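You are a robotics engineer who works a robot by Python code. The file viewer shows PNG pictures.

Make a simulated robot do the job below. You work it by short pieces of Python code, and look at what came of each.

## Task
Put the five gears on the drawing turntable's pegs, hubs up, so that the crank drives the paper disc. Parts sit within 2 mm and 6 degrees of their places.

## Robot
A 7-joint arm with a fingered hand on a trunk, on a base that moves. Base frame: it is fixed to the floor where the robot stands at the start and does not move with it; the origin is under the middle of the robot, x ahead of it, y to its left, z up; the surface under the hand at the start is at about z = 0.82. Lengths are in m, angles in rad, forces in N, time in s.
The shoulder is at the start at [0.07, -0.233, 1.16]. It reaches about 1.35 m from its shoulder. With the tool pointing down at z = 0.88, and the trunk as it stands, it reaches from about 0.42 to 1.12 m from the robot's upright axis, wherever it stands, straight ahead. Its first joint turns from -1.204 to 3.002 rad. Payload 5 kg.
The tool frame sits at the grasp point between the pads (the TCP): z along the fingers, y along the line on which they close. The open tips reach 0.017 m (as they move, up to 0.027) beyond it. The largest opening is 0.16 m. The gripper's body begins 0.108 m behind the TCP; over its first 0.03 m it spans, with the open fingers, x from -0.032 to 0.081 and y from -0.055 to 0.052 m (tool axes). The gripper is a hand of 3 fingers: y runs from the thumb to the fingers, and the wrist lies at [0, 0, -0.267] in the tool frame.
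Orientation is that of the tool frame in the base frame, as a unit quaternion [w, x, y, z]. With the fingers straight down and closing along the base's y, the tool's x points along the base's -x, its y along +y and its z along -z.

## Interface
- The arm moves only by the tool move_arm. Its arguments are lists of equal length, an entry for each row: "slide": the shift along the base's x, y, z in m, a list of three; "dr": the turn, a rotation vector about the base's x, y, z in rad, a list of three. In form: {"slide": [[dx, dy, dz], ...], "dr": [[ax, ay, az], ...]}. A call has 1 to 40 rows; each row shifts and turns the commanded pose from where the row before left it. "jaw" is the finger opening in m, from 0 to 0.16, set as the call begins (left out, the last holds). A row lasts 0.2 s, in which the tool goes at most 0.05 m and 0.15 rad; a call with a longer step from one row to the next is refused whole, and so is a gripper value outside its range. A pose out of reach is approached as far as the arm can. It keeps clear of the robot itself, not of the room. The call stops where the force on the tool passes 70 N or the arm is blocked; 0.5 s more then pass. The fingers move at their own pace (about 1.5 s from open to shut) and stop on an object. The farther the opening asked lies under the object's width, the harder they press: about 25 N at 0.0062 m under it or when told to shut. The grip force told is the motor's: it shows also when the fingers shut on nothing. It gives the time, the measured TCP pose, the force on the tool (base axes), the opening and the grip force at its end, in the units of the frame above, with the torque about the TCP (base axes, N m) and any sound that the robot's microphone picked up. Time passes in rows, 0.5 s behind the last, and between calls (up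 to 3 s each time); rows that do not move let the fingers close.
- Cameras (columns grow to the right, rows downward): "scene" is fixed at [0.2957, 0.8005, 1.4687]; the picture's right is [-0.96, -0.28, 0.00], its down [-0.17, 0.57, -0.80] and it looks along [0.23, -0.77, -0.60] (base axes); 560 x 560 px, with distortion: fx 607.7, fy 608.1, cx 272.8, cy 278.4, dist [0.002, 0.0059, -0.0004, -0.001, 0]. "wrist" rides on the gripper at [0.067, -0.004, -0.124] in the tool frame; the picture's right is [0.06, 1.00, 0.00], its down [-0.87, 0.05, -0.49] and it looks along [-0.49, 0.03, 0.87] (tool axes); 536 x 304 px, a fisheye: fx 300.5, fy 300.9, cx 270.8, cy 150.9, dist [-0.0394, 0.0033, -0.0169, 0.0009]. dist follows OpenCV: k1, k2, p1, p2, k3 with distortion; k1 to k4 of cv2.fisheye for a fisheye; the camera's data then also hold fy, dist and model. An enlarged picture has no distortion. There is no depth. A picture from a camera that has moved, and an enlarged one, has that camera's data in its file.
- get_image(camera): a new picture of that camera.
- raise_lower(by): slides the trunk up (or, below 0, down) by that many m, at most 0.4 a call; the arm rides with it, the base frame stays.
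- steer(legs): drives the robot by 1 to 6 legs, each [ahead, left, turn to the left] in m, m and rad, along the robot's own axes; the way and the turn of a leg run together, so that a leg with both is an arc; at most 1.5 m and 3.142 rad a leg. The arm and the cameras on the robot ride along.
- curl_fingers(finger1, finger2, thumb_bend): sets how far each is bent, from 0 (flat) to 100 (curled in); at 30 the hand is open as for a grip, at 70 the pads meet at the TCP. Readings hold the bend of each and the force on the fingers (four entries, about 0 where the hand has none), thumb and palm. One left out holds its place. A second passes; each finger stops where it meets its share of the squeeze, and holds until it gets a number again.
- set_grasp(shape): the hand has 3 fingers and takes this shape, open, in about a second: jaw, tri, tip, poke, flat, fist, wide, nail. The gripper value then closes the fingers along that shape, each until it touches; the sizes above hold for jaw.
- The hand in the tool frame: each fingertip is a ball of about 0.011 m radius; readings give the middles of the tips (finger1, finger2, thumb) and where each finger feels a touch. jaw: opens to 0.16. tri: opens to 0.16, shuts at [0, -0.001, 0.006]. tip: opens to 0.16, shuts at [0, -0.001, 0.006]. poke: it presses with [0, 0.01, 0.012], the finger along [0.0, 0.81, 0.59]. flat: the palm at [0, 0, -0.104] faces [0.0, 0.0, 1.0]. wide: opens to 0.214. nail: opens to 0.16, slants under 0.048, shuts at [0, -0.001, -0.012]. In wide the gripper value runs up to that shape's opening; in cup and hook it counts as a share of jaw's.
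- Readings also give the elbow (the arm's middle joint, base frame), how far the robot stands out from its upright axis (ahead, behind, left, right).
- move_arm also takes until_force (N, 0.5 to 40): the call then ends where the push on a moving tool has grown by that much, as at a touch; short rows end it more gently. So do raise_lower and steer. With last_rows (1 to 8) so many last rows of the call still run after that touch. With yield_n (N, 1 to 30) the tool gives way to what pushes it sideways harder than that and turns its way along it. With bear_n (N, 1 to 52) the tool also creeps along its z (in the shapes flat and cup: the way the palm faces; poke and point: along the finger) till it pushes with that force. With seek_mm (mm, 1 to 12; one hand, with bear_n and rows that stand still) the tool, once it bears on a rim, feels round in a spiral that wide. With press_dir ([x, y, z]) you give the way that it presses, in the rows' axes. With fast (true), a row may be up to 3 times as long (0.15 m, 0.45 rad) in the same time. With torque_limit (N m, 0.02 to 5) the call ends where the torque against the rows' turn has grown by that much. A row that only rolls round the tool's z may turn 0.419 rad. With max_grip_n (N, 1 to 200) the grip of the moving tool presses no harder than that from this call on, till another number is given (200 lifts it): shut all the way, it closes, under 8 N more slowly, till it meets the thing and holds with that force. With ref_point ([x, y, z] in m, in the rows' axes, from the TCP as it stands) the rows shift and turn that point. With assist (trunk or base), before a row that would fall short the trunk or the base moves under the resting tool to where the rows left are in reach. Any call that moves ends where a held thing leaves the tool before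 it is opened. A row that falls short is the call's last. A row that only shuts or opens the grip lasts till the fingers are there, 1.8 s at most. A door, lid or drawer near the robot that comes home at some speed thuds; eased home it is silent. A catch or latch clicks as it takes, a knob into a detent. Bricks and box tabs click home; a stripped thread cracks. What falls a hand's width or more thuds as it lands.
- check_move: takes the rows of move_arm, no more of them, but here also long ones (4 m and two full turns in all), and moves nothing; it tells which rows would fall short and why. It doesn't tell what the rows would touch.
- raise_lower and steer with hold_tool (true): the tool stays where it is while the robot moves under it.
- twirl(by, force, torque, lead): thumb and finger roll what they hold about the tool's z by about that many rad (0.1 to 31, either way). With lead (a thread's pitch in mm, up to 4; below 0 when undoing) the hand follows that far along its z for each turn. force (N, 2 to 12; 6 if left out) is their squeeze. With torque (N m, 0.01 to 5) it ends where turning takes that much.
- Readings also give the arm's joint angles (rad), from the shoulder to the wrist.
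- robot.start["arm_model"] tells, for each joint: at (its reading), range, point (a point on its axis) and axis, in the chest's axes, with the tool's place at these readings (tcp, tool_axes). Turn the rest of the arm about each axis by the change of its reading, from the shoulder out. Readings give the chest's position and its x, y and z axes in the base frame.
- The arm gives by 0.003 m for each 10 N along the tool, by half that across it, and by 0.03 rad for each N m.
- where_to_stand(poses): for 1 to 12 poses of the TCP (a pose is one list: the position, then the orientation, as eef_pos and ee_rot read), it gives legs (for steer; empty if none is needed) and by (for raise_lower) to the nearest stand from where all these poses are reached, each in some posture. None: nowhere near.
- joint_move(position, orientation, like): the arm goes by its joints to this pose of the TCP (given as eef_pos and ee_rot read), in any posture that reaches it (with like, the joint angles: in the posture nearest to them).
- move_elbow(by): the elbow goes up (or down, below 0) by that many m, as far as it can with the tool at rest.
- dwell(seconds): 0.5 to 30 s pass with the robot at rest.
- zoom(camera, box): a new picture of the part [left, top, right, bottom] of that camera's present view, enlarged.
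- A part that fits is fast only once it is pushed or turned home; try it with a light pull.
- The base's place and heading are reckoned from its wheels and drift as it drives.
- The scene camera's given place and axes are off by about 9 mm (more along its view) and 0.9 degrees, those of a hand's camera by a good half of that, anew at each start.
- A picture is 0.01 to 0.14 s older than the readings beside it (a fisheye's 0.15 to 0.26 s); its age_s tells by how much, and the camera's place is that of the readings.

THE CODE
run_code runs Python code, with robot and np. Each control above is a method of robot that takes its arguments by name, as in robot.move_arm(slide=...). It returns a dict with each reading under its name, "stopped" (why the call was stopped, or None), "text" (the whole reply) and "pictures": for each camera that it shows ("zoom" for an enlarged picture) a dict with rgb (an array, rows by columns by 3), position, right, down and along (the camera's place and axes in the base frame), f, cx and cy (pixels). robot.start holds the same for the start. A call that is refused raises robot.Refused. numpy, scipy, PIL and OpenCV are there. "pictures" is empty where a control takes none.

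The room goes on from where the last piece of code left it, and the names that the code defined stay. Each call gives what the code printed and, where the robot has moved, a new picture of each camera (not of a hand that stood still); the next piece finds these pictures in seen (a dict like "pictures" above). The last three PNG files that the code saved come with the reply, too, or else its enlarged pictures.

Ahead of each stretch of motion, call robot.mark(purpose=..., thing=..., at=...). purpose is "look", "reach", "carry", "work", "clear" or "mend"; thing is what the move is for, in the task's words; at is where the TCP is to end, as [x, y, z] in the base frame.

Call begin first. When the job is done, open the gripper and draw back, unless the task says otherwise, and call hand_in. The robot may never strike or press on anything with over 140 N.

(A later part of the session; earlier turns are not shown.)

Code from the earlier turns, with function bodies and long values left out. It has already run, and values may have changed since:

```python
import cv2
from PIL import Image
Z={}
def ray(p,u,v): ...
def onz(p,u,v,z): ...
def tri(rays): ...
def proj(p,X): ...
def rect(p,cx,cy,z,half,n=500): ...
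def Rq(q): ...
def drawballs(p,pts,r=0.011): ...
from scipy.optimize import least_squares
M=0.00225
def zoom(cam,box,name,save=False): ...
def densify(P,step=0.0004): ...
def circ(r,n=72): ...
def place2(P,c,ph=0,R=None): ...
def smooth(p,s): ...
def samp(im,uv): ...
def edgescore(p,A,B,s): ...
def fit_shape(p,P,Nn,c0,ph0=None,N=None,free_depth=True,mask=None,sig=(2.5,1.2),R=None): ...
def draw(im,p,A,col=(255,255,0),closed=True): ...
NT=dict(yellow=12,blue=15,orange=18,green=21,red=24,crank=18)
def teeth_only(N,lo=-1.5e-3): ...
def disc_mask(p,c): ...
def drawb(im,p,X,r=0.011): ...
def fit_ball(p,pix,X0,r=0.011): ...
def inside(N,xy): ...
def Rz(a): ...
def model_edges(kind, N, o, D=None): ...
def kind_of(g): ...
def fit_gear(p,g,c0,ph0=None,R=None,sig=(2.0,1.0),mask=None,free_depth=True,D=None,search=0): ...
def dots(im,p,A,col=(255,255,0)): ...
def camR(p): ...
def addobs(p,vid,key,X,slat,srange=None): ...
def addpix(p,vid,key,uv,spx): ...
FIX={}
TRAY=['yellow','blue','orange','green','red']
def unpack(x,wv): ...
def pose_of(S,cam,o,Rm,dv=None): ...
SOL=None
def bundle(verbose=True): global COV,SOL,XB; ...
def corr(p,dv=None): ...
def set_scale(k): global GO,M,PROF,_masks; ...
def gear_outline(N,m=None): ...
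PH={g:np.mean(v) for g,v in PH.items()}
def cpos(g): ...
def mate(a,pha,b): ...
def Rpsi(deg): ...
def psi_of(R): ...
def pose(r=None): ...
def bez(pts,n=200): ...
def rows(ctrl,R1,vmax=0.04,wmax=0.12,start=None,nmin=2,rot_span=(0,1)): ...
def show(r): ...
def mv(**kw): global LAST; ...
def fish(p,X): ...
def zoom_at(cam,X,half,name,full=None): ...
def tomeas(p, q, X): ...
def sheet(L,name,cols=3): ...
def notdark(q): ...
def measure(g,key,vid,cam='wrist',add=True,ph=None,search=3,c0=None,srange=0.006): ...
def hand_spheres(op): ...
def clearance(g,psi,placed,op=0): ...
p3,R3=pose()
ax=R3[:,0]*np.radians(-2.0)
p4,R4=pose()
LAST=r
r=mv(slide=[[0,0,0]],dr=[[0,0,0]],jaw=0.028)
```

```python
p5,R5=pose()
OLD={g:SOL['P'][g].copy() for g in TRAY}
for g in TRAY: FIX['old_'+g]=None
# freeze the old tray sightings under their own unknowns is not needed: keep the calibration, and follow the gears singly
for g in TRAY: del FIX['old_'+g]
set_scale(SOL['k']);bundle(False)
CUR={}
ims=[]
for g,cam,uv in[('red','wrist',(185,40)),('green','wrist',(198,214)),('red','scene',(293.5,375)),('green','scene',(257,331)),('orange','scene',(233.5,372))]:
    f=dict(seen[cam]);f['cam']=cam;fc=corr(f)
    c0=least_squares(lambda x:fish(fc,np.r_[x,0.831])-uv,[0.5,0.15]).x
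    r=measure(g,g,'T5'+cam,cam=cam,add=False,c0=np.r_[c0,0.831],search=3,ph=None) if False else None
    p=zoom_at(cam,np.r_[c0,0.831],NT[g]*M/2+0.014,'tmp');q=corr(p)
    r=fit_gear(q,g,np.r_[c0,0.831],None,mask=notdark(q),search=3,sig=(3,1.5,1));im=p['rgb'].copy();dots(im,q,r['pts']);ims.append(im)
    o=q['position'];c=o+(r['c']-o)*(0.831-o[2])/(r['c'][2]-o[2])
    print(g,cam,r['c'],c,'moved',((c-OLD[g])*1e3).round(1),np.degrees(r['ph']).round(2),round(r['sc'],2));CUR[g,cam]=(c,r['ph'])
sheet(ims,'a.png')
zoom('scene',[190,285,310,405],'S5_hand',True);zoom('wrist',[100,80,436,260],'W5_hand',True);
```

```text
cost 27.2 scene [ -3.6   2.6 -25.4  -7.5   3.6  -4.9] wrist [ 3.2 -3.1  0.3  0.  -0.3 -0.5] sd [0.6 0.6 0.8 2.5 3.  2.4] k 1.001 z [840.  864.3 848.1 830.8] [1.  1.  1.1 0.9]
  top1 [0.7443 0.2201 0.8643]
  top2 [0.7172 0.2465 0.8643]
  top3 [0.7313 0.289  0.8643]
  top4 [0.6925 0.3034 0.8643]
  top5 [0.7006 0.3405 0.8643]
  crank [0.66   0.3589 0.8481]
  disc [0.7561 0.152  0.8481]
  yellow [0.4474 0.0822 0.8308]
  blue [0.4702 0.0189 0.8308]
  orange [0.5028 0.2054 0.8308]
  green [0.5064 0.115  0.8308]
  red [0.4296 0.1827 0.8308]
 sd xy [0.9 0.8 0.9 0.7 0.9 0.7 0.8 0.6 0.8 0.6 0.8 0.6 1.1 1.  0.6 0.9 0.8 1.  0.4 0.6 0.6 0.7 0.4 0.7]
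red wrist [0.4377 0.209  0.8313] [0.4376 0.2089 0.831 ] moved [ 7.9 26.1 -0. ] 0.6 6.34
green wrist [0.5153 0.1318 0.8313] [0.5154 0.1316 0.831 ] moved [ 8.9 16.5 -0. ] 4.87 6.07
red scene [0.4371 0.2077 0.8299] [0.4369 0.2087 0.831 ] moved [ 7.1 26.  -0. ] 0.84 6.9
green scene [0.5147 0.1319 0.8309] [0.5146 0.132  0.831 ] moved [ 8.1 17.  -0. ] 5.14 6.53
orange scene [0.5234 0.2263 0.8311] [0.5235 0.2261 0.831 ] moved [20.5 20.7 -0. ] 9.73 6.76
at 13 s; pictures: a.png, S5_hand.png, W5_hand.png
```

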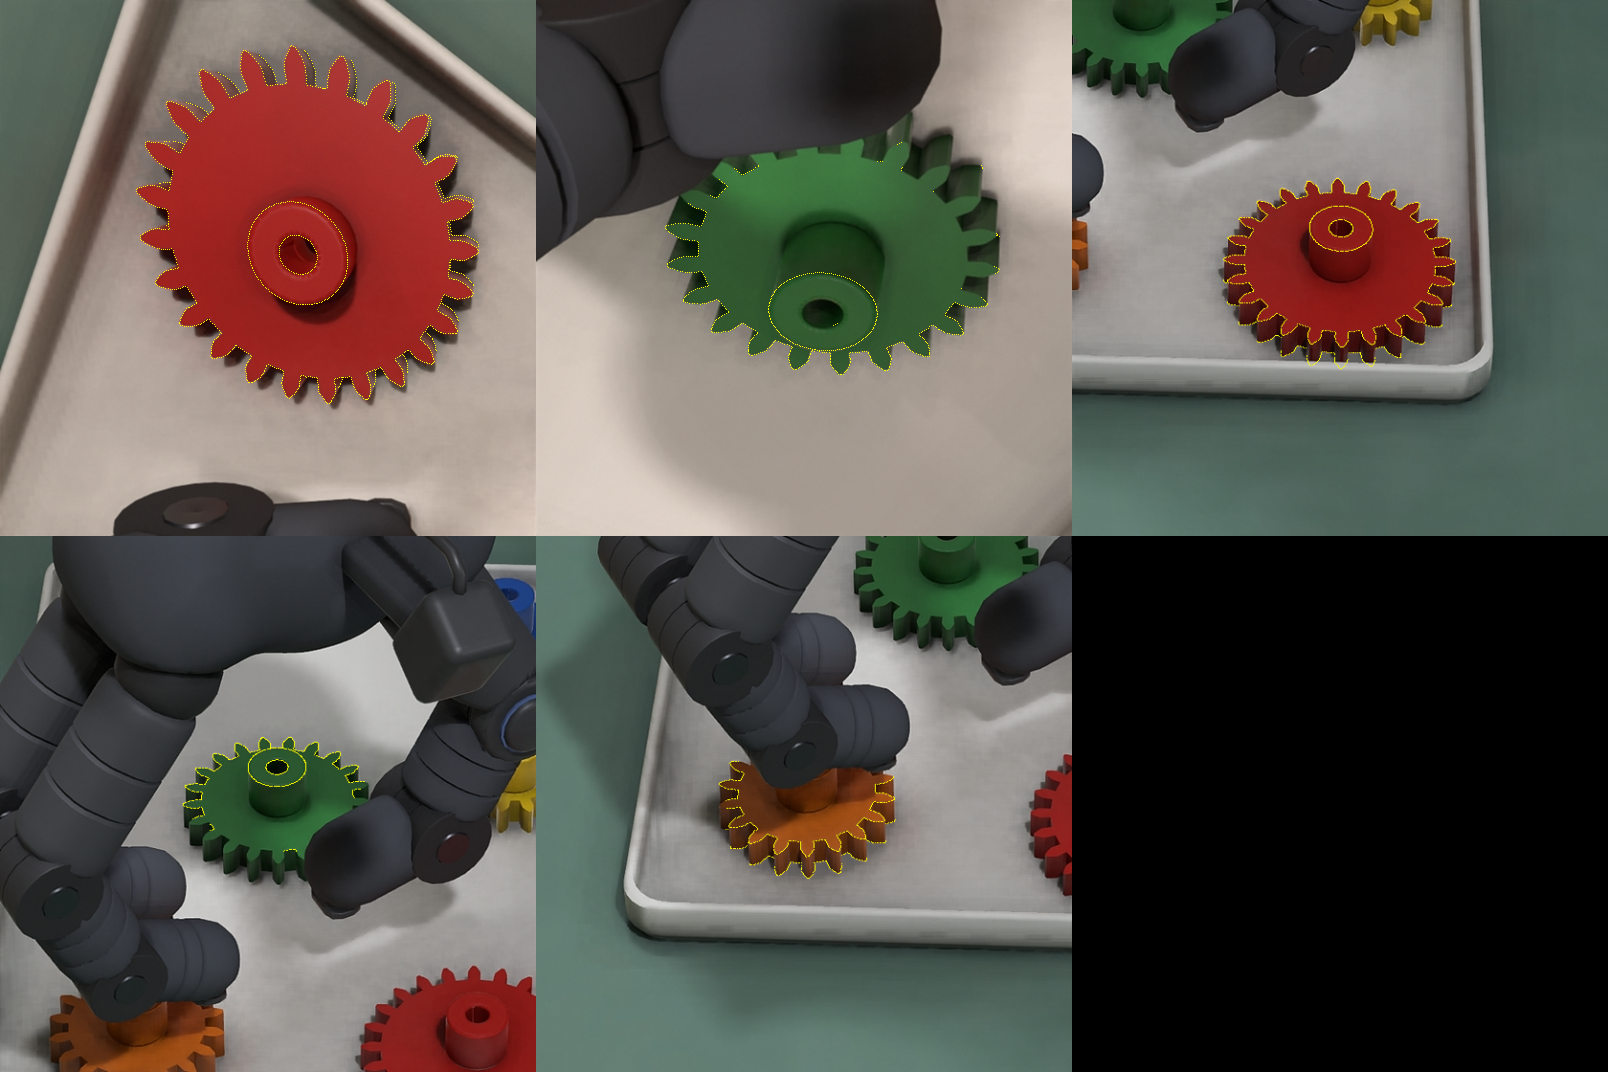

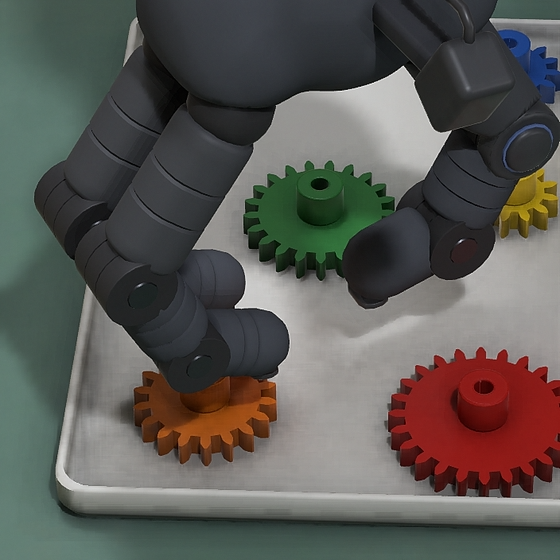

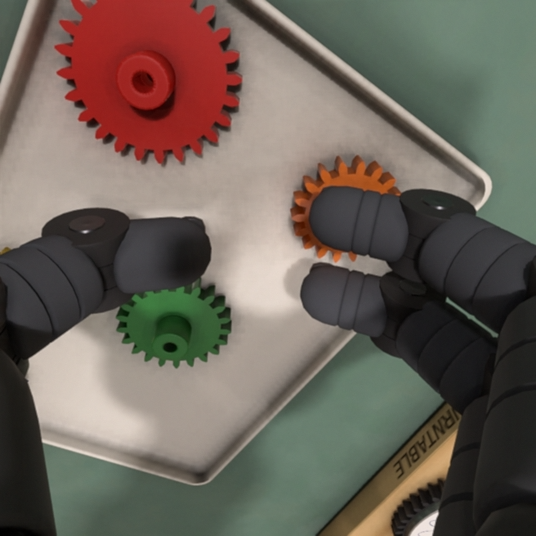

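```python
qs=corr(Z['S5_hand']);qw=corr(Z['W5_hand'])
for a,b in[((198,365),(438,205)),((463,250),(85,227))]:
    X,e=tri([ray(qs,*a),ray(qw,*b)]);print(R5.T@(X-p5)*1e3,e)
def onx(q,uv,x):
    o,d=ray(q,*uv);o=R5.T@(o-p5);d=R5.T@d;return (o+d*(x-o[0])/d[0])*1e3
print(onx(qs,(143,297),0.029),onx(qs,(536,143),0.016))
for uv in[(277,370),(270,379),(255,379)]: print('fnail',onx(qs,uv,0.02))
for uv in[(351,300),(366,309),(387,303)]: print('tnail',onx(qs,uv,0.005))
a=zoom('scene',[225,325,300,385],'n1');b=zoom('wrist',[170,110,370,230],'n2')
Image.fromarray(cv2.resize(cv2.convertScaleAbs(a['rgb'],alpha=1.8),None,fx=1.8,fy=1.8,interpolation=cv2.INTER_CUBIC)).save('a.png')
Image.fromarray(cv2.resize(cv2.convertScaleAbs(b['rgb'],alpha=1.6),None,fx=1.8,fy=1.8,interpolation=cv2.INTER_CUBIC)).save('b.png')
```

```text
[ 25.7614  49.8427 -20.5598] [np.float64(0.0008087945336259857), np.float64(0.0008087945336257163)]
[  8.0837 -54.354  -14.2751] [np.float64(0.0006255813692651042), np.float64(0.0006255813692652364)]
[ 29.      69.3698 -56.9084] [ 16.     -71.6424 -58.26  ]
fnail [20.     18.8091 -0.5464]
fnail [20.     21.1193  2.3489]
fnail [20.     26.4118  0.2476]
tnail [  5.     -15.0009  -4.7448]
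tnail [  5.     -20.8364   1.2822]
tnail [  5.     -28.549    1.5954]
at 13 s; pictures: a.png, b.png
```

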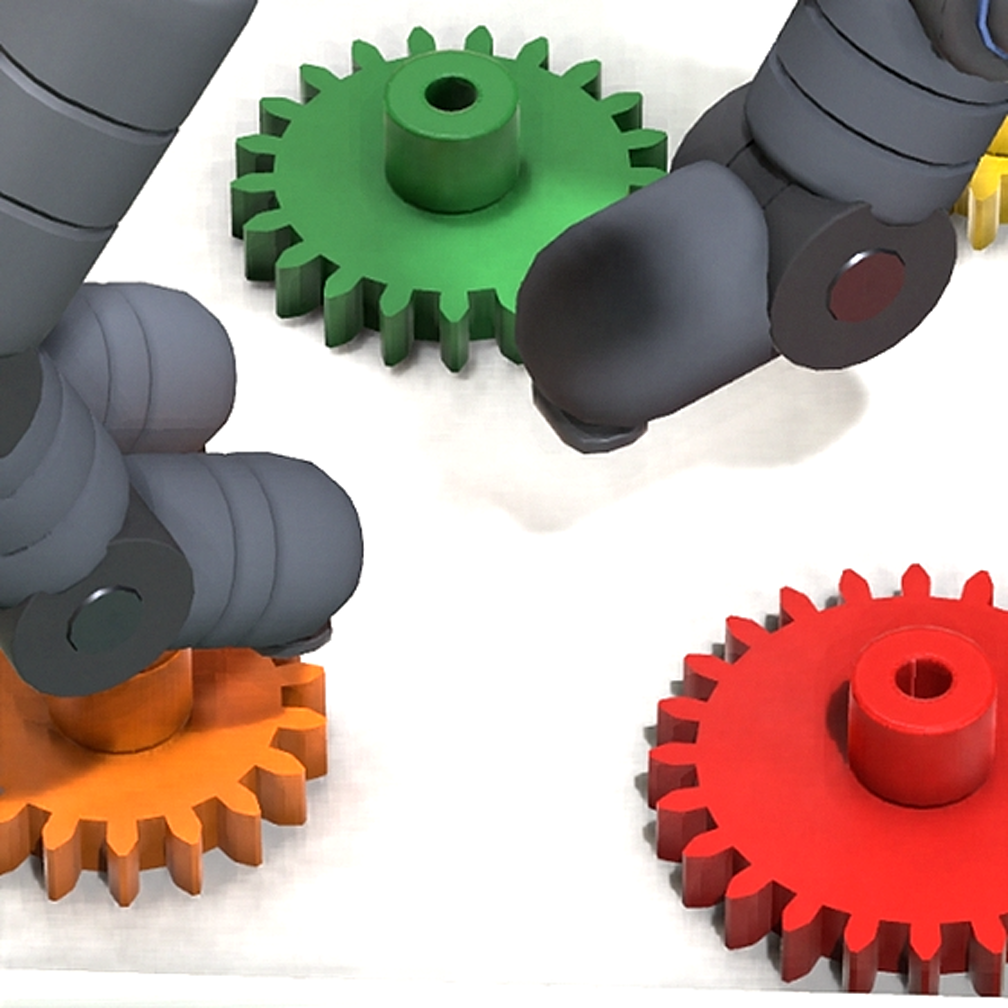

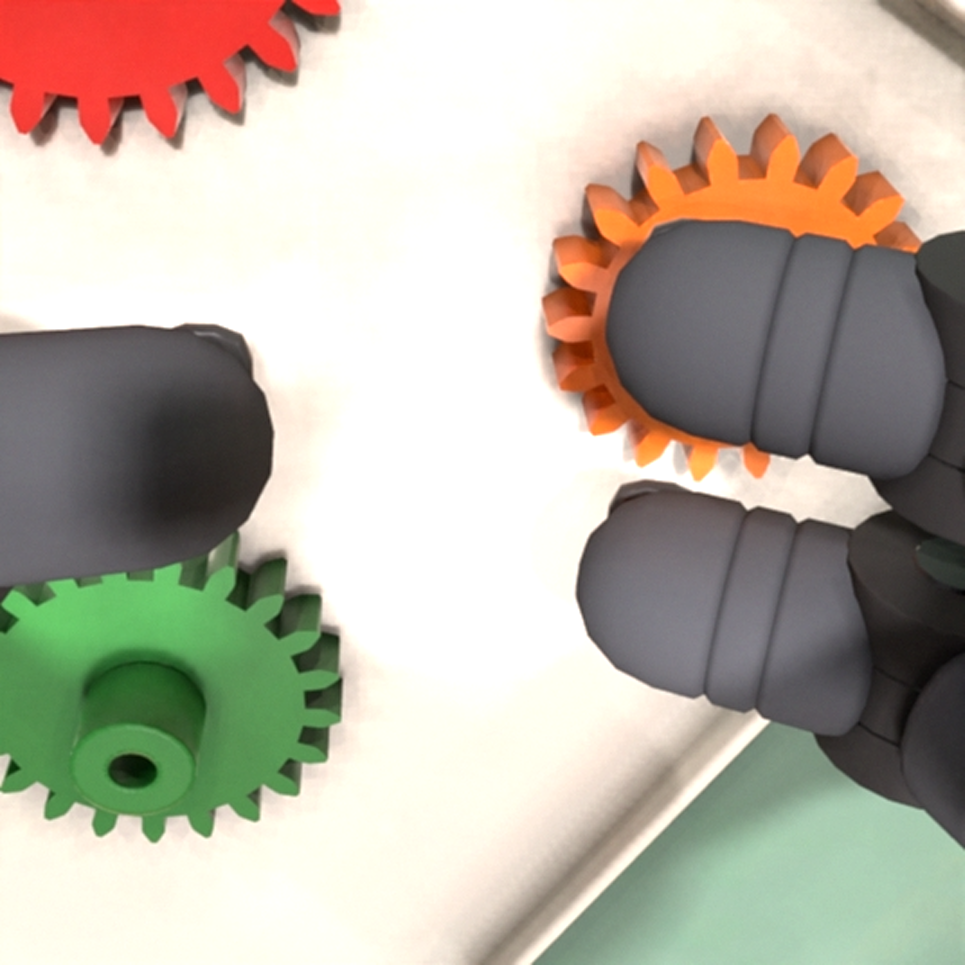

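```python
def Rx(a): return np.array([[1,0,0],[0,np.cos(a),-np.sin(a)],[0,np.sin(a),np.cos(a)]])
TILT=5.0
def Rh(psi): return Rpsi(psi)@Rx(np.radians(-TILT))
def psi_of(R): return np.degrees(np.arctan2(-R[1,0],-R[0,0]))
class Halt(Exception): pass
def mv(ok=False,**kw):
    global LAST
    r=robot.move_arm(**kw);LAST=r;show(r)
    if r.get('touch') is not None: print('   touch',r['touch'])
    for l in r['text'].split('\n'):
        if any(w in l for w in('sound','heard','short','thud','click')): print('   !',l)
    if r['stopped'] and not ok: raise Halt(r['stopped'])
    return r
GT=np.array([0,0.0022,0.0189])
LOC={'orange':np.array([0.5239,0.2259,0.8308]),'red':np.array([0.4375,0.2088,0.8308]),'green':np.array([0.5151,0.1317,0.8308])}
PH.update(orange=np.radians(9.7),red=np.radians(0.7),green=np.radians(5.0))
Rg=Rh(-47);tg=LOC['orange']-Rg@GT
robot.mark(purpose='mend',thing='orange gear',at=tg.tolist())
p,_=pose();hov=tg+[0,0,0.035]
r=mv(**rows([p+[0,0,0.025],hov+[-0.005,-0.005,0],hov],Rg,vmax=0.02))
print(pose()[0]-hov)
```

```text
t 14.6 stopped None pos [0.5214 0.2245 0.8847] psi -46.97 tilt [3.67 3.28] F [0.4, 0.2, 0.6] T [-0.01, 0.03, -0.01] w 0.0295 grip 0.1
   tips [[0.0147, 0.0249, -0.0117], [-0.0144, 0.0251, -0.0124], [0.0001, -0.0266, -0.013]] ff [0.1, 0.0, 0.0, 0.1, 0.0, 0.1] q [2.0, -0.014, -1.789, 2.026, -1.161, 0.202, 2.873]
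[0.0003 0.0012 0.0003]
at 15 s; pictures: scene, wrist
```

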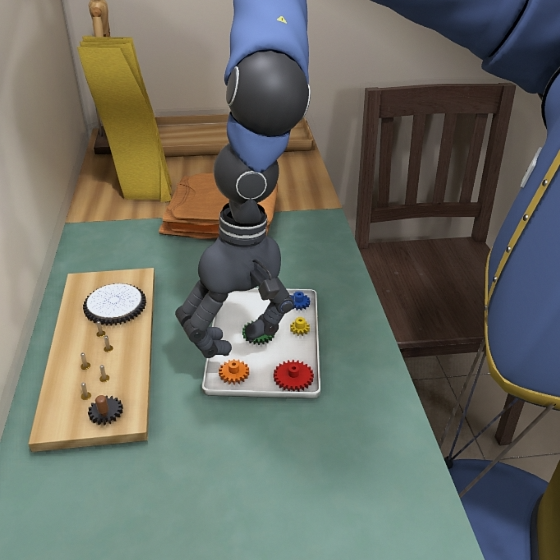

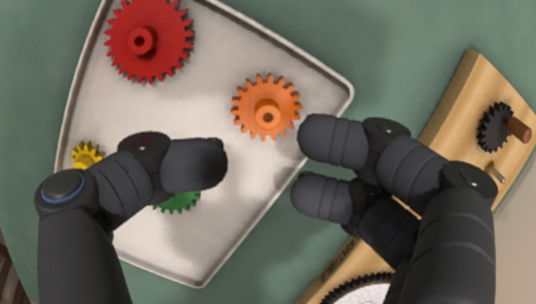

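```python
def look(g,cam='wrist',c0=None,ph='keep',search=2,z=None,R=None):
    c0=LOC[g] if c0 is None else np.array(c0)
    p=zoom_at(cam,c0,NT[g]*M/2+0.014,'tmp');q=corr(p)
    r=fit_gear(q,g,c0,PH[g] if ph=='keep' else ph,R=R,mask=notdark(q) if g not in('crank','disc') else None,search=search,sig=(3,1.5,1))
    im=p['rgb'].copy();dots(im,q,r['pts']);o=q['position'];z=c0[2] if z is None else z
    r.update(im=im,q=q,p=p,cz=o+(r['c']-o)*(z-o[2])/(r['c'][2]-o[2]))
    print(g,cam,'free',r['c'],'on z',r['cz'],'d',((r['cz']-c0)*1e3).round(2),'ph',np.degrees(r['ph']).round(2),'sc',round(r['sc'],2),len(r['pts']));return r
ims=[]
f=dict(seen['scene']);f['cam']='scene';fc=corr(f)
for g,uv in[('yellow',(300.3,326.5)),('blue',(299,301))]:
    LOC[g]=onz(fc,*uv,0.8308);r=look(g,'scene',ph=None,search=3);LOC[g]=r['cz'];PH[g]=r['ph'];ims.append(r['im'])
ims.append(look('orange','scene')['im']);r=look('orange');ims.append(r['im']);LOC['orange']=r['cz'];PH['orange']=r['ph']
sheet(ims,'a.png',2)
r=robot.set_grasp(shape='jaw');LAST=r;show(r)
if r['stopped']: raise Halt(r['stopped'])
tg=LOC['orange']-Rg@GT;robot.mark(purpose='reach',thing='orange gear',at=tg.tolist())
rw=rows([tg+[0,0,0.02],tg+[0,0,0.012]],Rg,vmax=0.004,nmin=8)
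r=mv(jaw=0.016,**rw);print(pose()[0]-tg)
```

```text
yellow scene free [0.4539 0.1035 0.8312] on z [0.454  0.103  0.8308] d [ 1.05 -1.39  0.  ] ph 2.13 sc 7.73 722
blue scene free [0.472  0.0404 0.8321] on z [0.4723 0.0388 0.8308] d [ 1.32 -3.25  0.  ] ph 22.19 sc 6.71 663
orange scene free [0.5235 0.2259 0.8308] on z [0.5235 0.2259 0.8308] d [-0.35  0.03  0.  ] ph 9.69 sc 7.76 1106
orange wrist free [0.5247 0.2257 0.8326] on z [0.5253 0.2253 0.8308] d [ 1.45 -0.63  0.  ] ph 9.55 sc 6.21 1199
t 15.5 stopped None pos [0.5213 0.2243 0.8847] psi -46.98 tilt [3.82 3.33] F [-0.4, -0.1, -0.2] T [-0.01, 0.05, -0.05] w 0.158 grip 0.1
   tips [[0.0153, 0.0861, 0.0072], [-0.015, 0.0864, 0.0082], [0.0003, -0.0897, 0.0057]] ff [0.1, 0.0, 0.1, 0.0, 0.0, 0.1] q [2.0, -0.012, -1.789, 2.028, -1.161, 0.201, 2.873]
t 17.8 stopped None pos [0.5216 0.2239 0.8618] psi -46.97 tilt [3.67 3.28] F [-0.7, -0.6, -0.2] T [-0.01, 0.02, -0.02] w 0.0263 grip 2.4
   tips [[0.0158, 0.0209, 0.0055], [-0.015, 0.0208, 0.0053], [0.0004, -0.0276, 0.0051]] ff [0.1, 0.0, 0.0, 0.1, 0.1, 0.0] q [1.977, -0.021, -1.819, 2.026, -1.145, 0.168, 2.871]
[-0.0009  0.0012  0.0124]
at 18 s; pictures: scene, wrist, a.png
```

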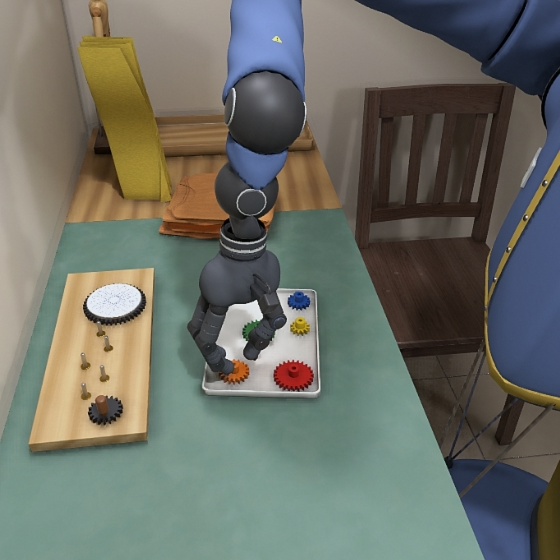

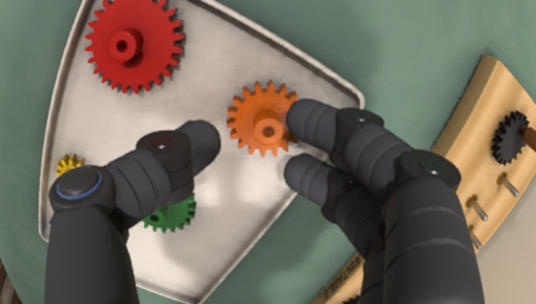

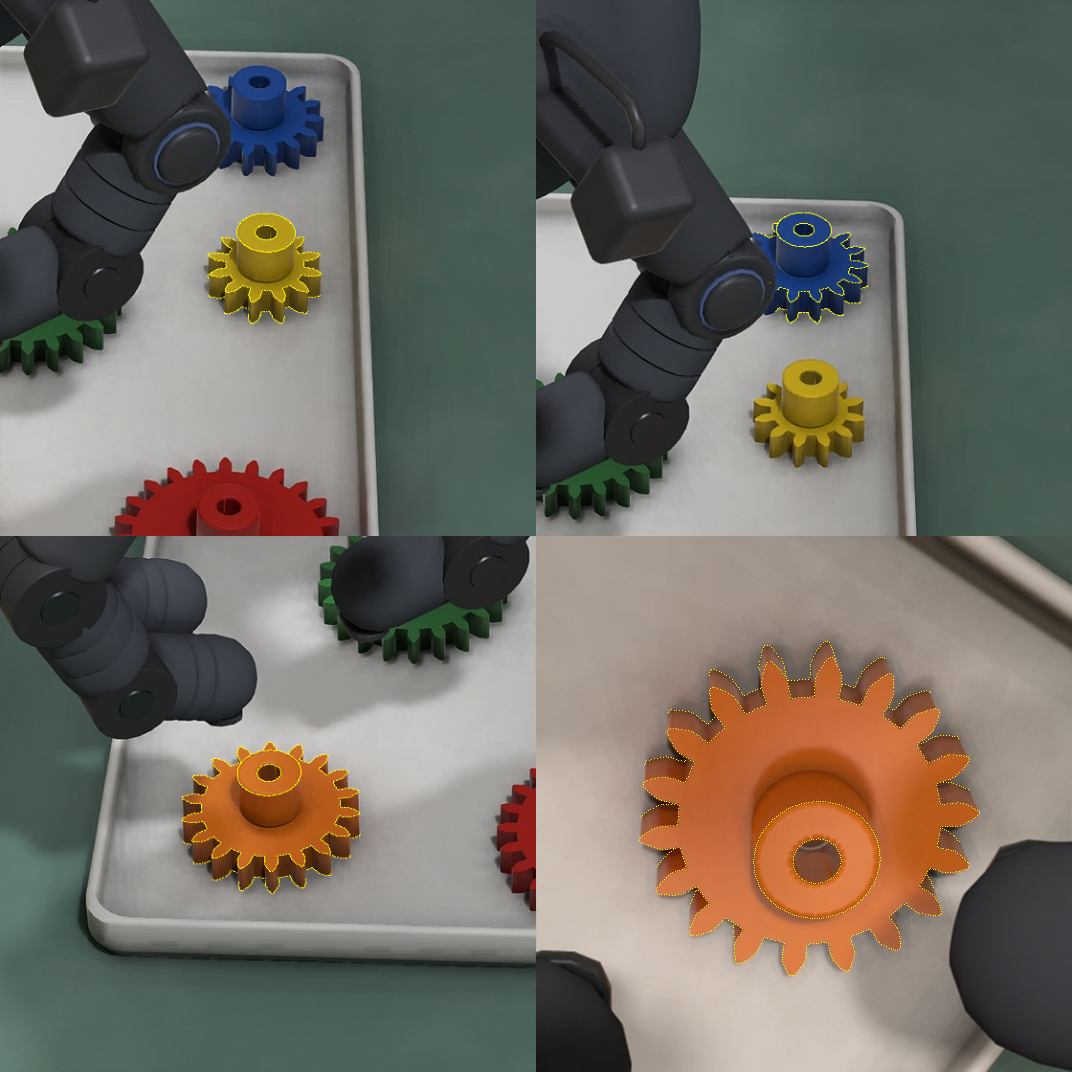

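```python
def refresh():
    global LAST
    r=robot.get_image(camera='wrist');seen['wrist']=r['pictures']['wrist']
    if 'eef_pos' in r: LAST=r
    return r
r=refresh();print(r.keys());print(r['text'])
r=look('orange');p,R=pose();print('tool free',R.T@(r['c']-p)*1e3,'tool z',R.T@(r['cz']-p)*1e3,'needed',(r['c']-R@GT-p)*1e3,(r['cz']-R@GT-p)*1e3)
sheet([r['im']],'a.png')
```

```text
dict_keys(['stopped', 'text', 'taken', 'pictures'])
taken
orange wrist free [0.5239 0.2271 0.8307] on z [0.5238 0.2271 0.8308] d [-1.5   1.81  0.  ] ph 9.7 sc 5.92 989
tool free [ 0.8278  1.1373 31.2735] tool z [ 0.8557  1.1363 31.2111] needed [ -0.546    0.5899 -12.4206] [ -0.5698   0.6061 -12.3586]
at 18 s; pictures: a.png
```

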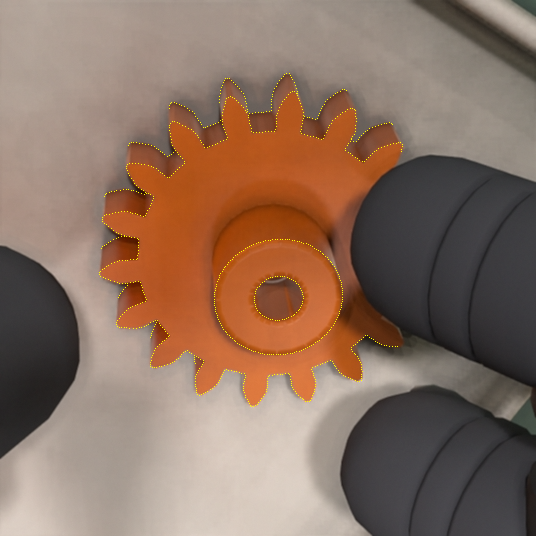

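```python
def down(dxy,dz,**kw):
    n=len(dz);w=np.zeros(n);w[:2]=0.5
    sl=[[dxy[0]*a,dxy[1]*a,-b] for a,b in zip(w,dz)]
    return mv(ok=True,slide=sl,dr=[[0,0,0]]*n,**kw)
r=down([-0.00055,0.0006],np.array([2.5,3,2.5,1.8,1.2,.8,.6,.5,.5,.5])*1e-3,jaw=0.015,until_force=1.2)
r=look('orange');p,R=pose();print('tool free',R.T@(r['c']-p)*1e3,'needed',(r['c']-R@GT-p)*1e3)
sheet([r['im'],zoom('scene',[190,310,285,405],'tmp')['rgb']],'a.png')
```

```text
t 20.3 stopped stopped in row 9: the force on the tool changed by as much as was asked; the commanded pose now lies on the row's line, as far along as the tool got pos [0.5224 0.2232 0.8501] psi -46.97 tilt [3.67 3.28] F [-0.7, 0.4, -0.8] T [-0.03, 0.02, -0.01] w 0.0153 grip 0.2
   tips [[0.0151, 0.0177, 0.0066], [-0.0153, 0.0179, 0.0059], [-0.001, -0.0192, 0.005]] ff [0.1, 0.0, 0.0, 0.0, 0.2, 0.1] q [1.962, -0.024, -1.827, 2.026, -1.143, 0.15, 2.869]
orange wrist free [0.5236 0.2261 0.8305] on z [0.5235 0.2262 0.8308] d [-1.82  0.92  0.  ] ph 9.72 sc 5.62 669
tool free [ 1.3234  1.2071 19.7414] needed [-1.5721  0.3404 -0.9261]
at 20 s; pictures: scene, wrist, a.png
```

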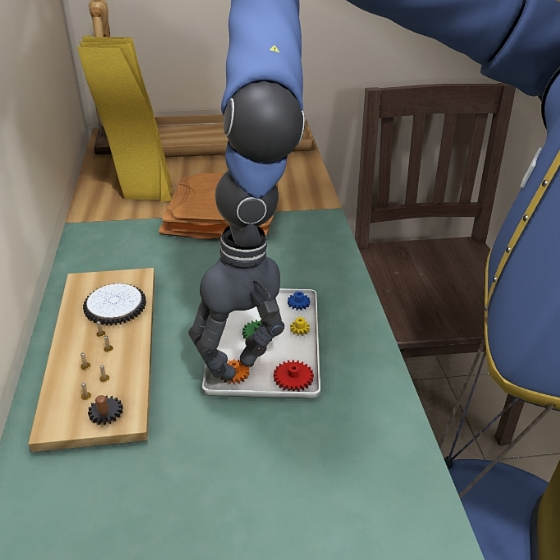

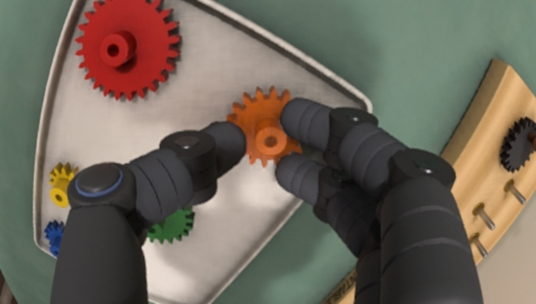

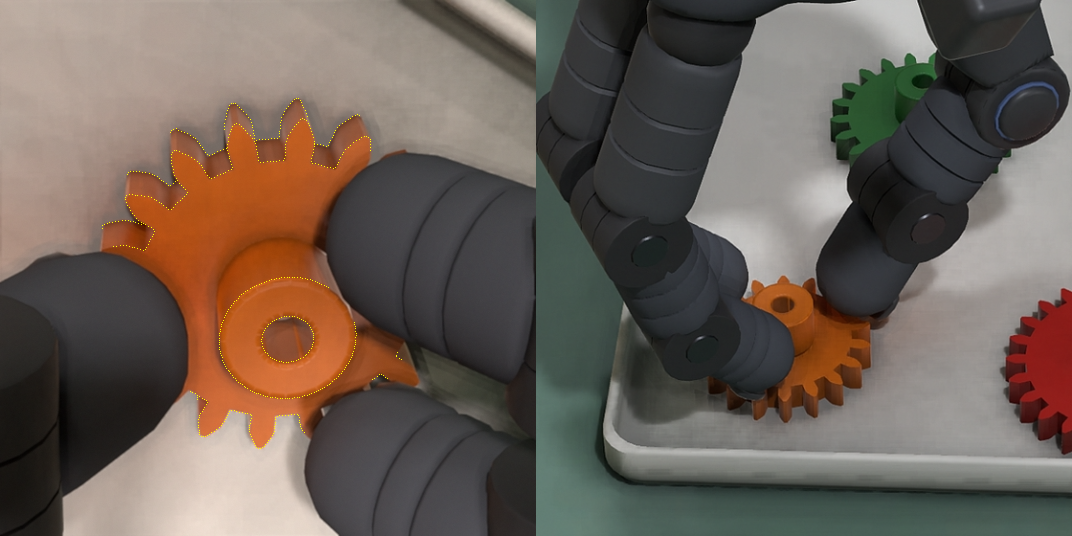

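```python
r=mv(slide=[[-0.0014,0.0003,-0.0003],[0,0,-0.0007]],dr=[[0,0,0]]*2)
r=look('orange');p,R=pose();nd=(r['c']-R@GT-p)*1e3;print('tool free',R.T@(r['c']-p)*1e3,'needed',nd)
if np.abs(nd).max()<1.0:
    r=mv(slide=[[0,0,0]],dr=[[0,0,0]],jaw=0.004,max_grip_n=4);print(r['text'])
    r=look('orange');p,R=pose();print('tool free',R.T@(r['c']-p)*1e3)
sheet([r['im'],zoom('scene',[190,310,285,405],'tmp')['rgb']],'a.png')
```

```text
t 21.1 stopped None pos [0.5211 0.224  0.8503] psi -46.97 tilt [3.67 3.28] F [-0.8, -0.3, 2.3] T [-0.01, 0.01, -0.01] w 0.0154 grip 0.1
   tips [[0.0151, 0.0177, 0.0066], [-0.0153, 0.0179, 0.0059], [-0.0002, -0.0189, 0.0045]] ff [0.1, 0.0, 0.0, 0.0, 1.7, 0.1] q [1.96, -0.026, -1.827, 2.026, -1.143, 0.148, 2.871]
   touch [None, None, [-0.0009, -0.0192, 0.0149]]
orange wrist free [0.5233 0.2263 0.8302] on z [0.5231 0.2264 0.8308] d [-2.25  1.17  0.  ] ph 9.5 sc 5.61 660
tool free [ 0.1882  1.4533 20.2539] needed [-0.5855 -0.2927 -1.4134]
at 21 s; pictures: scene, wrist, a.png
```

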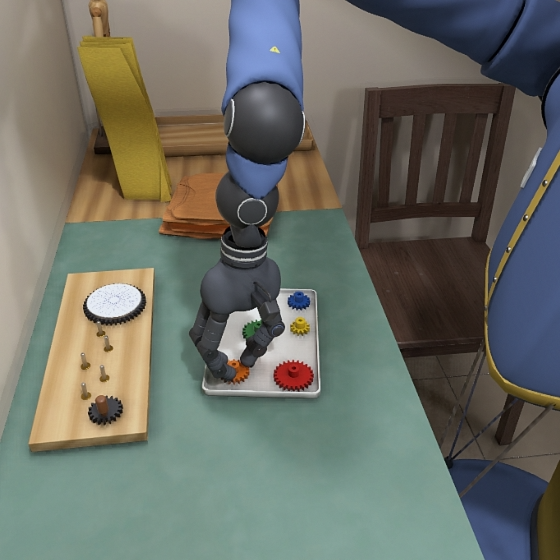

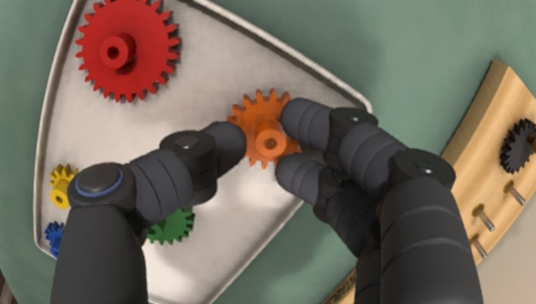

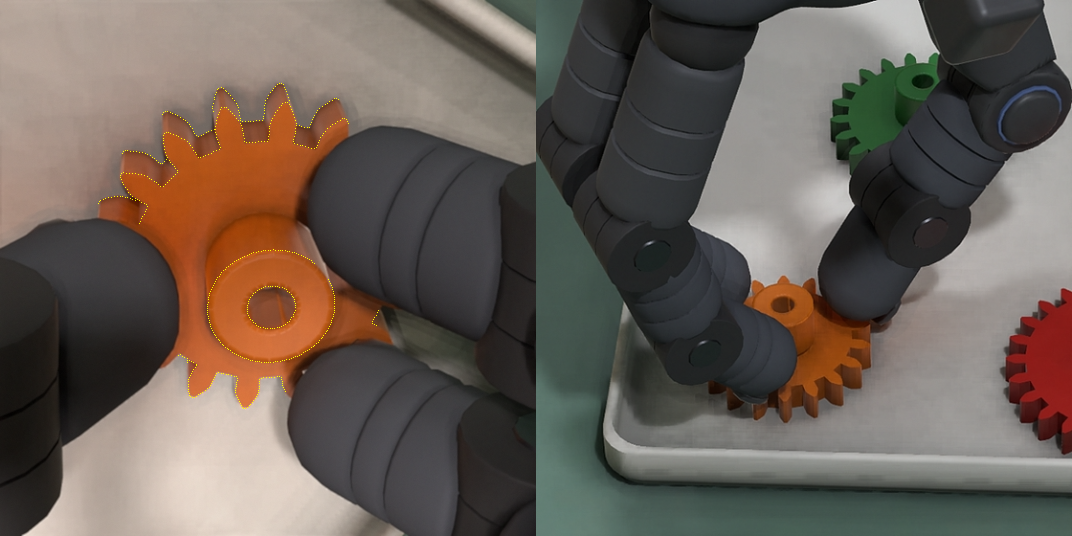

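```python
p,R=pose();TILT=3.4
r=mv(slide=[[-0.0003,-0.0001,0.0003]],dr=[(R[:,0]*np.radians(1.6)).tolist()],ref_point=(R@[0,-0.022,0.018]).tolist())
r=look('orange');p,R=pose();print('tool free',R.T@(r['c']-p)*1e3)
if max(LAST['finger forces'])<2.5:
    r=mv(slide=[[0,0,0]],dr=[[0,0,0]],jaw=0.004,max_grip_n=4);print(r['text'])
    r=look('orange');p,R=pose();print('tool free',R.T@(r['c']-p)*1e3)
sheet([r['im'],zoom('scene',[190,310,285,405],'tmp')['rgb']],'a.png')
```

```text
t 21.5 stopped None pos [0.5208 0.2259 0.8504] psi -46.92 tilt [2.33 2.49] F [0.4, -0.4, 2.6] T [0.03, -0.02, 0.03] w 0.0144 grip 0.0
   tips [[0.0151, 0.0177, 0.0066], [-0.0149, 0.0175, 0.006], [0.0004, -0.02, 0.0045]] ff [1.0, 1.3, 0.0, 0.0, 1.1, 0.0] q [1.957, -0.03, -1.827, 2.005, -1.148, 0.182, 2.857]
   touch [[0.0104, 0.016, 0.0188], [-0.0137, 0.0151, 0.0178], [-0.002, -0.0195, 0.0156]]
orange wrist free [0.5239 0.2282 0.8311] on z [0.524  0.2282 0.8308] d [-1.37  2.89  0.  ] ph 9.75 sc 5.37 645
tool free [-0.4614  2.6934 19.5252]
t 22.2 stopped None pos [0.5208 0.2257 0.85  ] psi -46.92 tilt [2.33 2.49] F [-0.2, 0.3, 0.3] T [-0.03, 0.01, 0.03] w 0.0106 grip 4.4
   tips [[0.0149, 0.0154, 0.006], [-0.0148, 0.0141, 0.0056], [0.0001, -0.0164, 0.004]] ff [2.2, 0.8, 0.0, 0.0, 2.3, 0.0] q [1.957, -0.03, -1.827, 2.005, -1.148, 0.182, 2.857]
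   touch [[0.0108, 0.0111, 0.0131], [-0.0129, 0.0101, 0.0112], [-0.0029, -0.0175, 0.0178]]
time: 22.2
eef_pos: [0.5208, 0.2257, 0.85]
ee_rot: [0.01, 0.398, 0.917, 0.028]
wrist_force: [-0.2, 0.3, 0.3]
mean force: [-0.27, 0.03, 2.56]
wrist_torque: [-0.03, 0.01, 0.03]
width: 0.0106
gripper_force: 4.4
shape: jaw
bend: [68.0, 68.0, 67.0]
finger forces: [2.2, 0.8, 0.0, 0.0, 2.3, 0.0]
fingertips: [[0.0149, 0.0154, 0.006], [-0.0148, 0.0141, 0.0056], [0.0001, -0.0164, 0.004]]
touch: [[0.0108, 0.0111, 0.0131], [-0.0129, 0.0101, 0.0112], [-0.0029, -0.0175, 0.0178]]
joint angles: [1.957, -0.03, -1.827, 2.005, -1.148, 0.182, 2.857]
elbow: [0.5941, -0.1792, 1.3604]
joints allow a turn about the tool's z of: [0.175, -5.411]
trunk travel left (down, up): [-0.551, 0.389]
robot x, y, heading: [-0.0026, 0.0035, -0.003]
stands out: [0.691, 0.28, 0.289, 0.305]
chest position: [0.0048, -0.0009, 1.16]
chest axes: [[1.0, 0.0, -0.0042], [0.0, 1.0, 0.0009], [0.0042, -0.0009, 1.0]]
orange wrist free [0.5248 0.2289 0.8302] on z [0.5245 0.2291 0.8308] d [-0.82  3.85  0.  ] ph 10.6 sc 5.43 508
tool free [-0.4334  3.9281 20.0946]
at 22 s; pictures: scene, wrist, a.png
```

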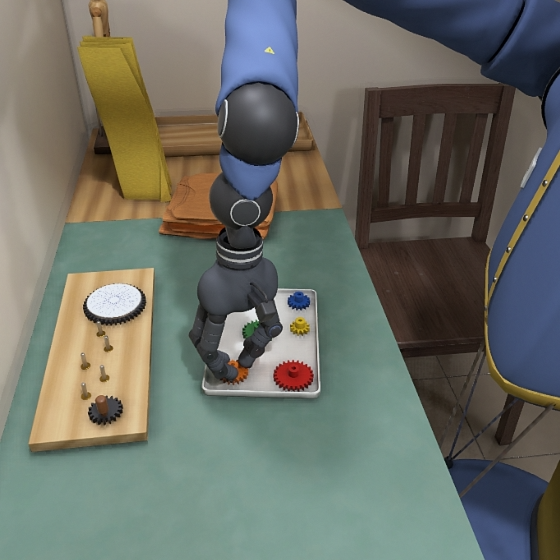

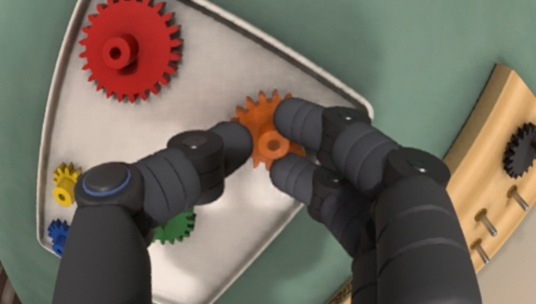

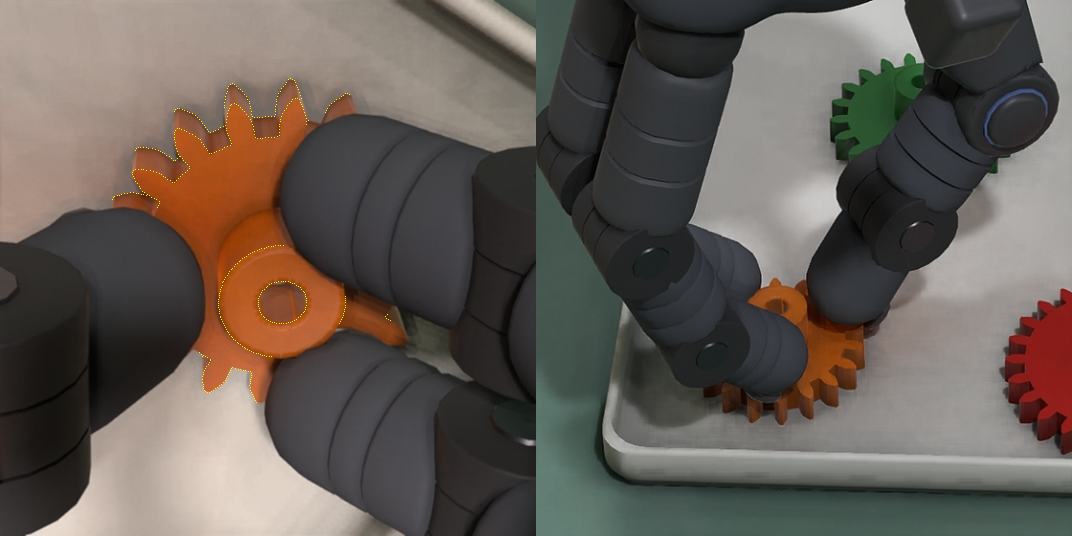

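```python
p,R=pose();TILT=0.4
r=mv(ok=True,slide=[[0,0,0],[0,0,0],[0,0,0]],dr=[(R[:,0]*np.radians(1.5)).tolist()]*2+[[0,0,0]],ref_point=(R@[0,0.013,0.0185]).tolist())
r=look('orange');p,R=pose();print('tool free',R.T@(r['c']-p)*1e3)
sheet([r['im'],zoom('scene',[190,310,285,405],'tmp')['rgb']],'a.png')
```

```text
t 23.0 stopped None pos [0.5221 0.2263 0.8495] psi -46.92 tilt [0.27 0.63] F [-0.8, 0.7, 2.6] T [-0.03, 0.02, -0.01] w 0.0085 grip 3.7
   tips [[0.0149, 0.015, 0.0068], [-0.0148, 0.0141, 0.0056], [-0.0006, -0.0136, 0.0041]] ff [1.3, 1.9, 0.0, 0.1, 2.0, 0.1] q [1.957, -0.044, -1.829, 1.97, -1.166, 0.237, 2.834]
   touch [[0.008, 0.0097, 0.0062], [-0.01, 0.0091, 0.0111], [-0.0027, -0.0162, 0.0181]]
orange wrist free [0.5258 0.2283 0.8311] on z [0.5259 0.2282 0.8308] d [0.54 2.96 0.  ] ph 11.42 sc 4.98 475
tool free [-1.1004  3.8594 18.4153]
at 23 s; pictures: scene, wrist, a.png
```

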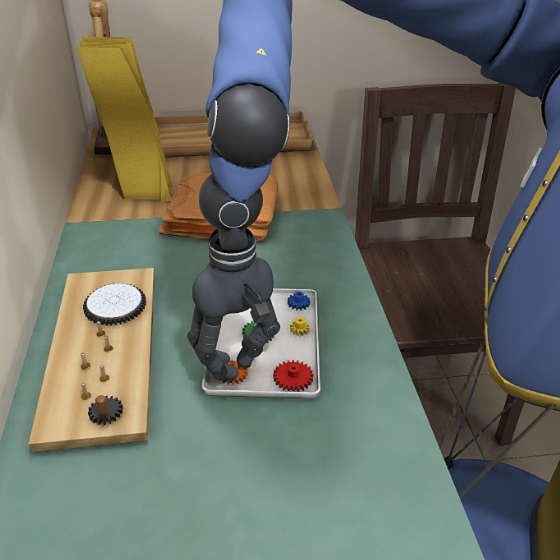

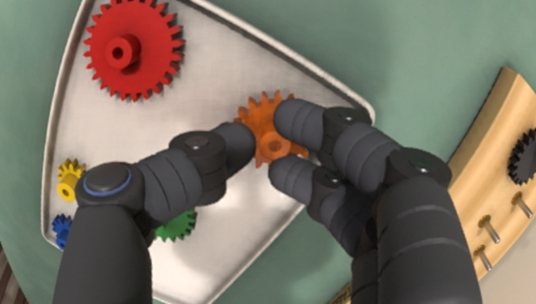

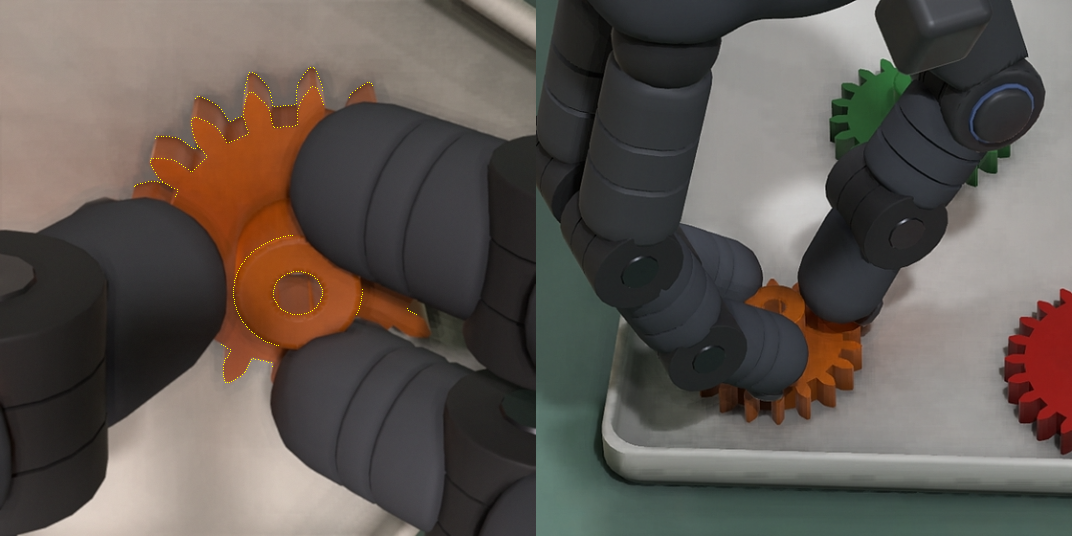

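```python
r=mv(ok=True,slide=[[0,0,0.0005],[0,0,0.0005],[0,0,0.0003],[0,0,0]],dr=[[0,0,0]]*4)
r=look('orange');p,R=pose();print('tool free',R.T@(r['c']-p)*1e3)
sheet([r['im'],zoom('scene',[190,310,285,405],'tmp')['rgb']],'a.png')
```

```text
t 24.3 stopped None pos [0.5216 0.2262 0.8497] psi -46.92 tilt [0.38 0.59] F [-1.0, -0.5, 0.8] T [-0.01, 0.04, -0.01] w 0.0057 grip 3.9
   tips [[0.0149, 0.013, 0.0063], [-0.0152, 0.0134, 0.0056], [-0.0004, -0.0134, 0.0044]] ff [1.1, 1.0, 0.0, 0.0, 2.3, 0.0] q [1.957, -0.042, -1.827, 1.972, -1.166, 0.237, 2.836]
   touch [[0.0079, 0.0085, 0.007], [-0.0087, 0.0065, 0.0061], [-0.0014, -0.0082, 0.0108]]
orange wrist free [0.5246 0.2275 0.8311] on z [0.5247 0.2274 0.8308] d [-0.66  2.12  0.  ] ph 10.49 sc 5.06 434
tool free [-1.1308  2.8351 18.6106]
at 24 s; pictures: scene, wrist, a.png
```

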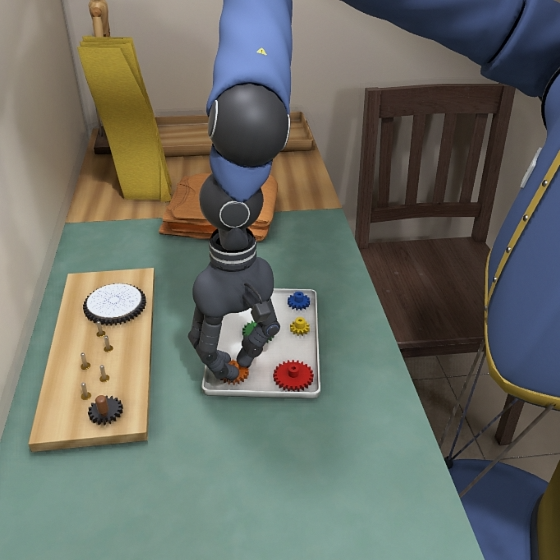

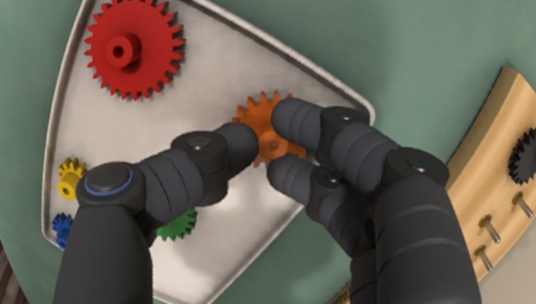

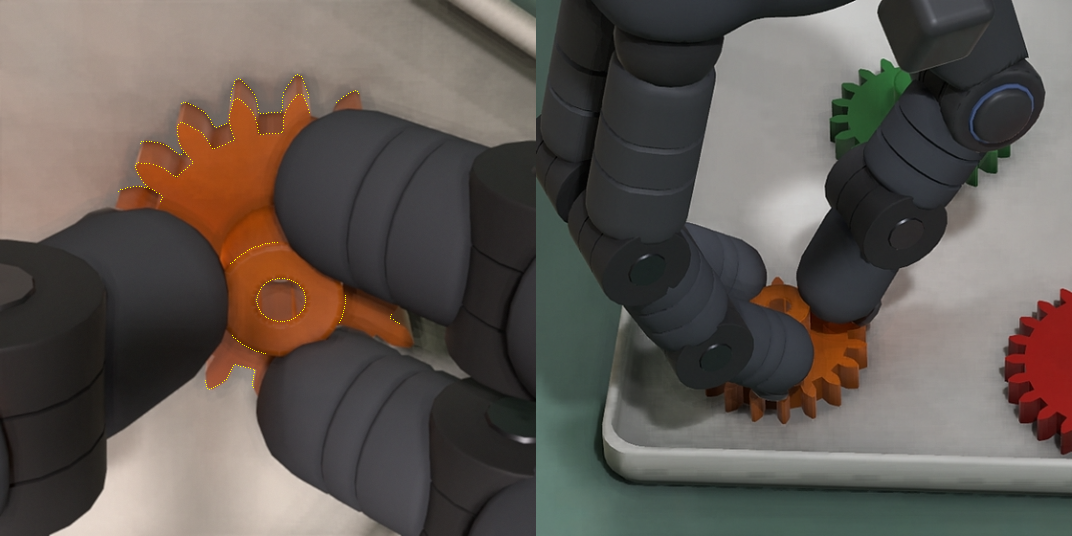

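```python
robot.mark(purpose='carry',thing='orange gear',at=(cpos('orange')+[0,0,0.0186]).tolist())
GH=np.array([-0.0011,0.0028,0.0186])
dz=np.array([1,2,4,6,6,4,2])*1e-3
r=mv(ok=True,slide=[[0,0,z] for z in dz],dr=[[0,0,0]]*len(dz))
p,R=pose();r=look('orange',c0=p+R@GH);print('tool free',R.T@(r['c']-p)*1e3)
sheet([r['im'],zoom('scene',[190,300,285,395],'tmp')['rgb']],'a.png')
```

```text
t 26.1 stopped None pos [0.5203 0.2251 0.8757] psi -46.92 tilt [0.38 0.59] F [-0.1, 0.1, 0.0] T [0.0, -0.01, 0.01] w 0.005 grip 3.4
   tips [[0.0149, 0.0112, 0.0058], [-0.0151, 0.012, 0.0058], [-0.0004, -0.0134, 0.0044]] ff [1.6, 1.9, 0.0, 0.0, 2.4, 0.0] q [1.981, -0.031, -1.798, 1.974, -1.185, 0.271, 2.834]
   touch [[0.0069, 0.0088, 0.0071], [-0.0075, 0.0069, 0.0073], [-0.0012, -0.0032, 0.0081]]
orange wrist free [0.5228 0.2262 0.8569] on z [0.5228 0.2262 0.8571] d [-0.46 -0.17  0.  ] ph 10.23 sc 5.79 400
tool free [-1.0141  2.3527 18.8126]
at 26 s; pictures: scene, wrist, a.png
```

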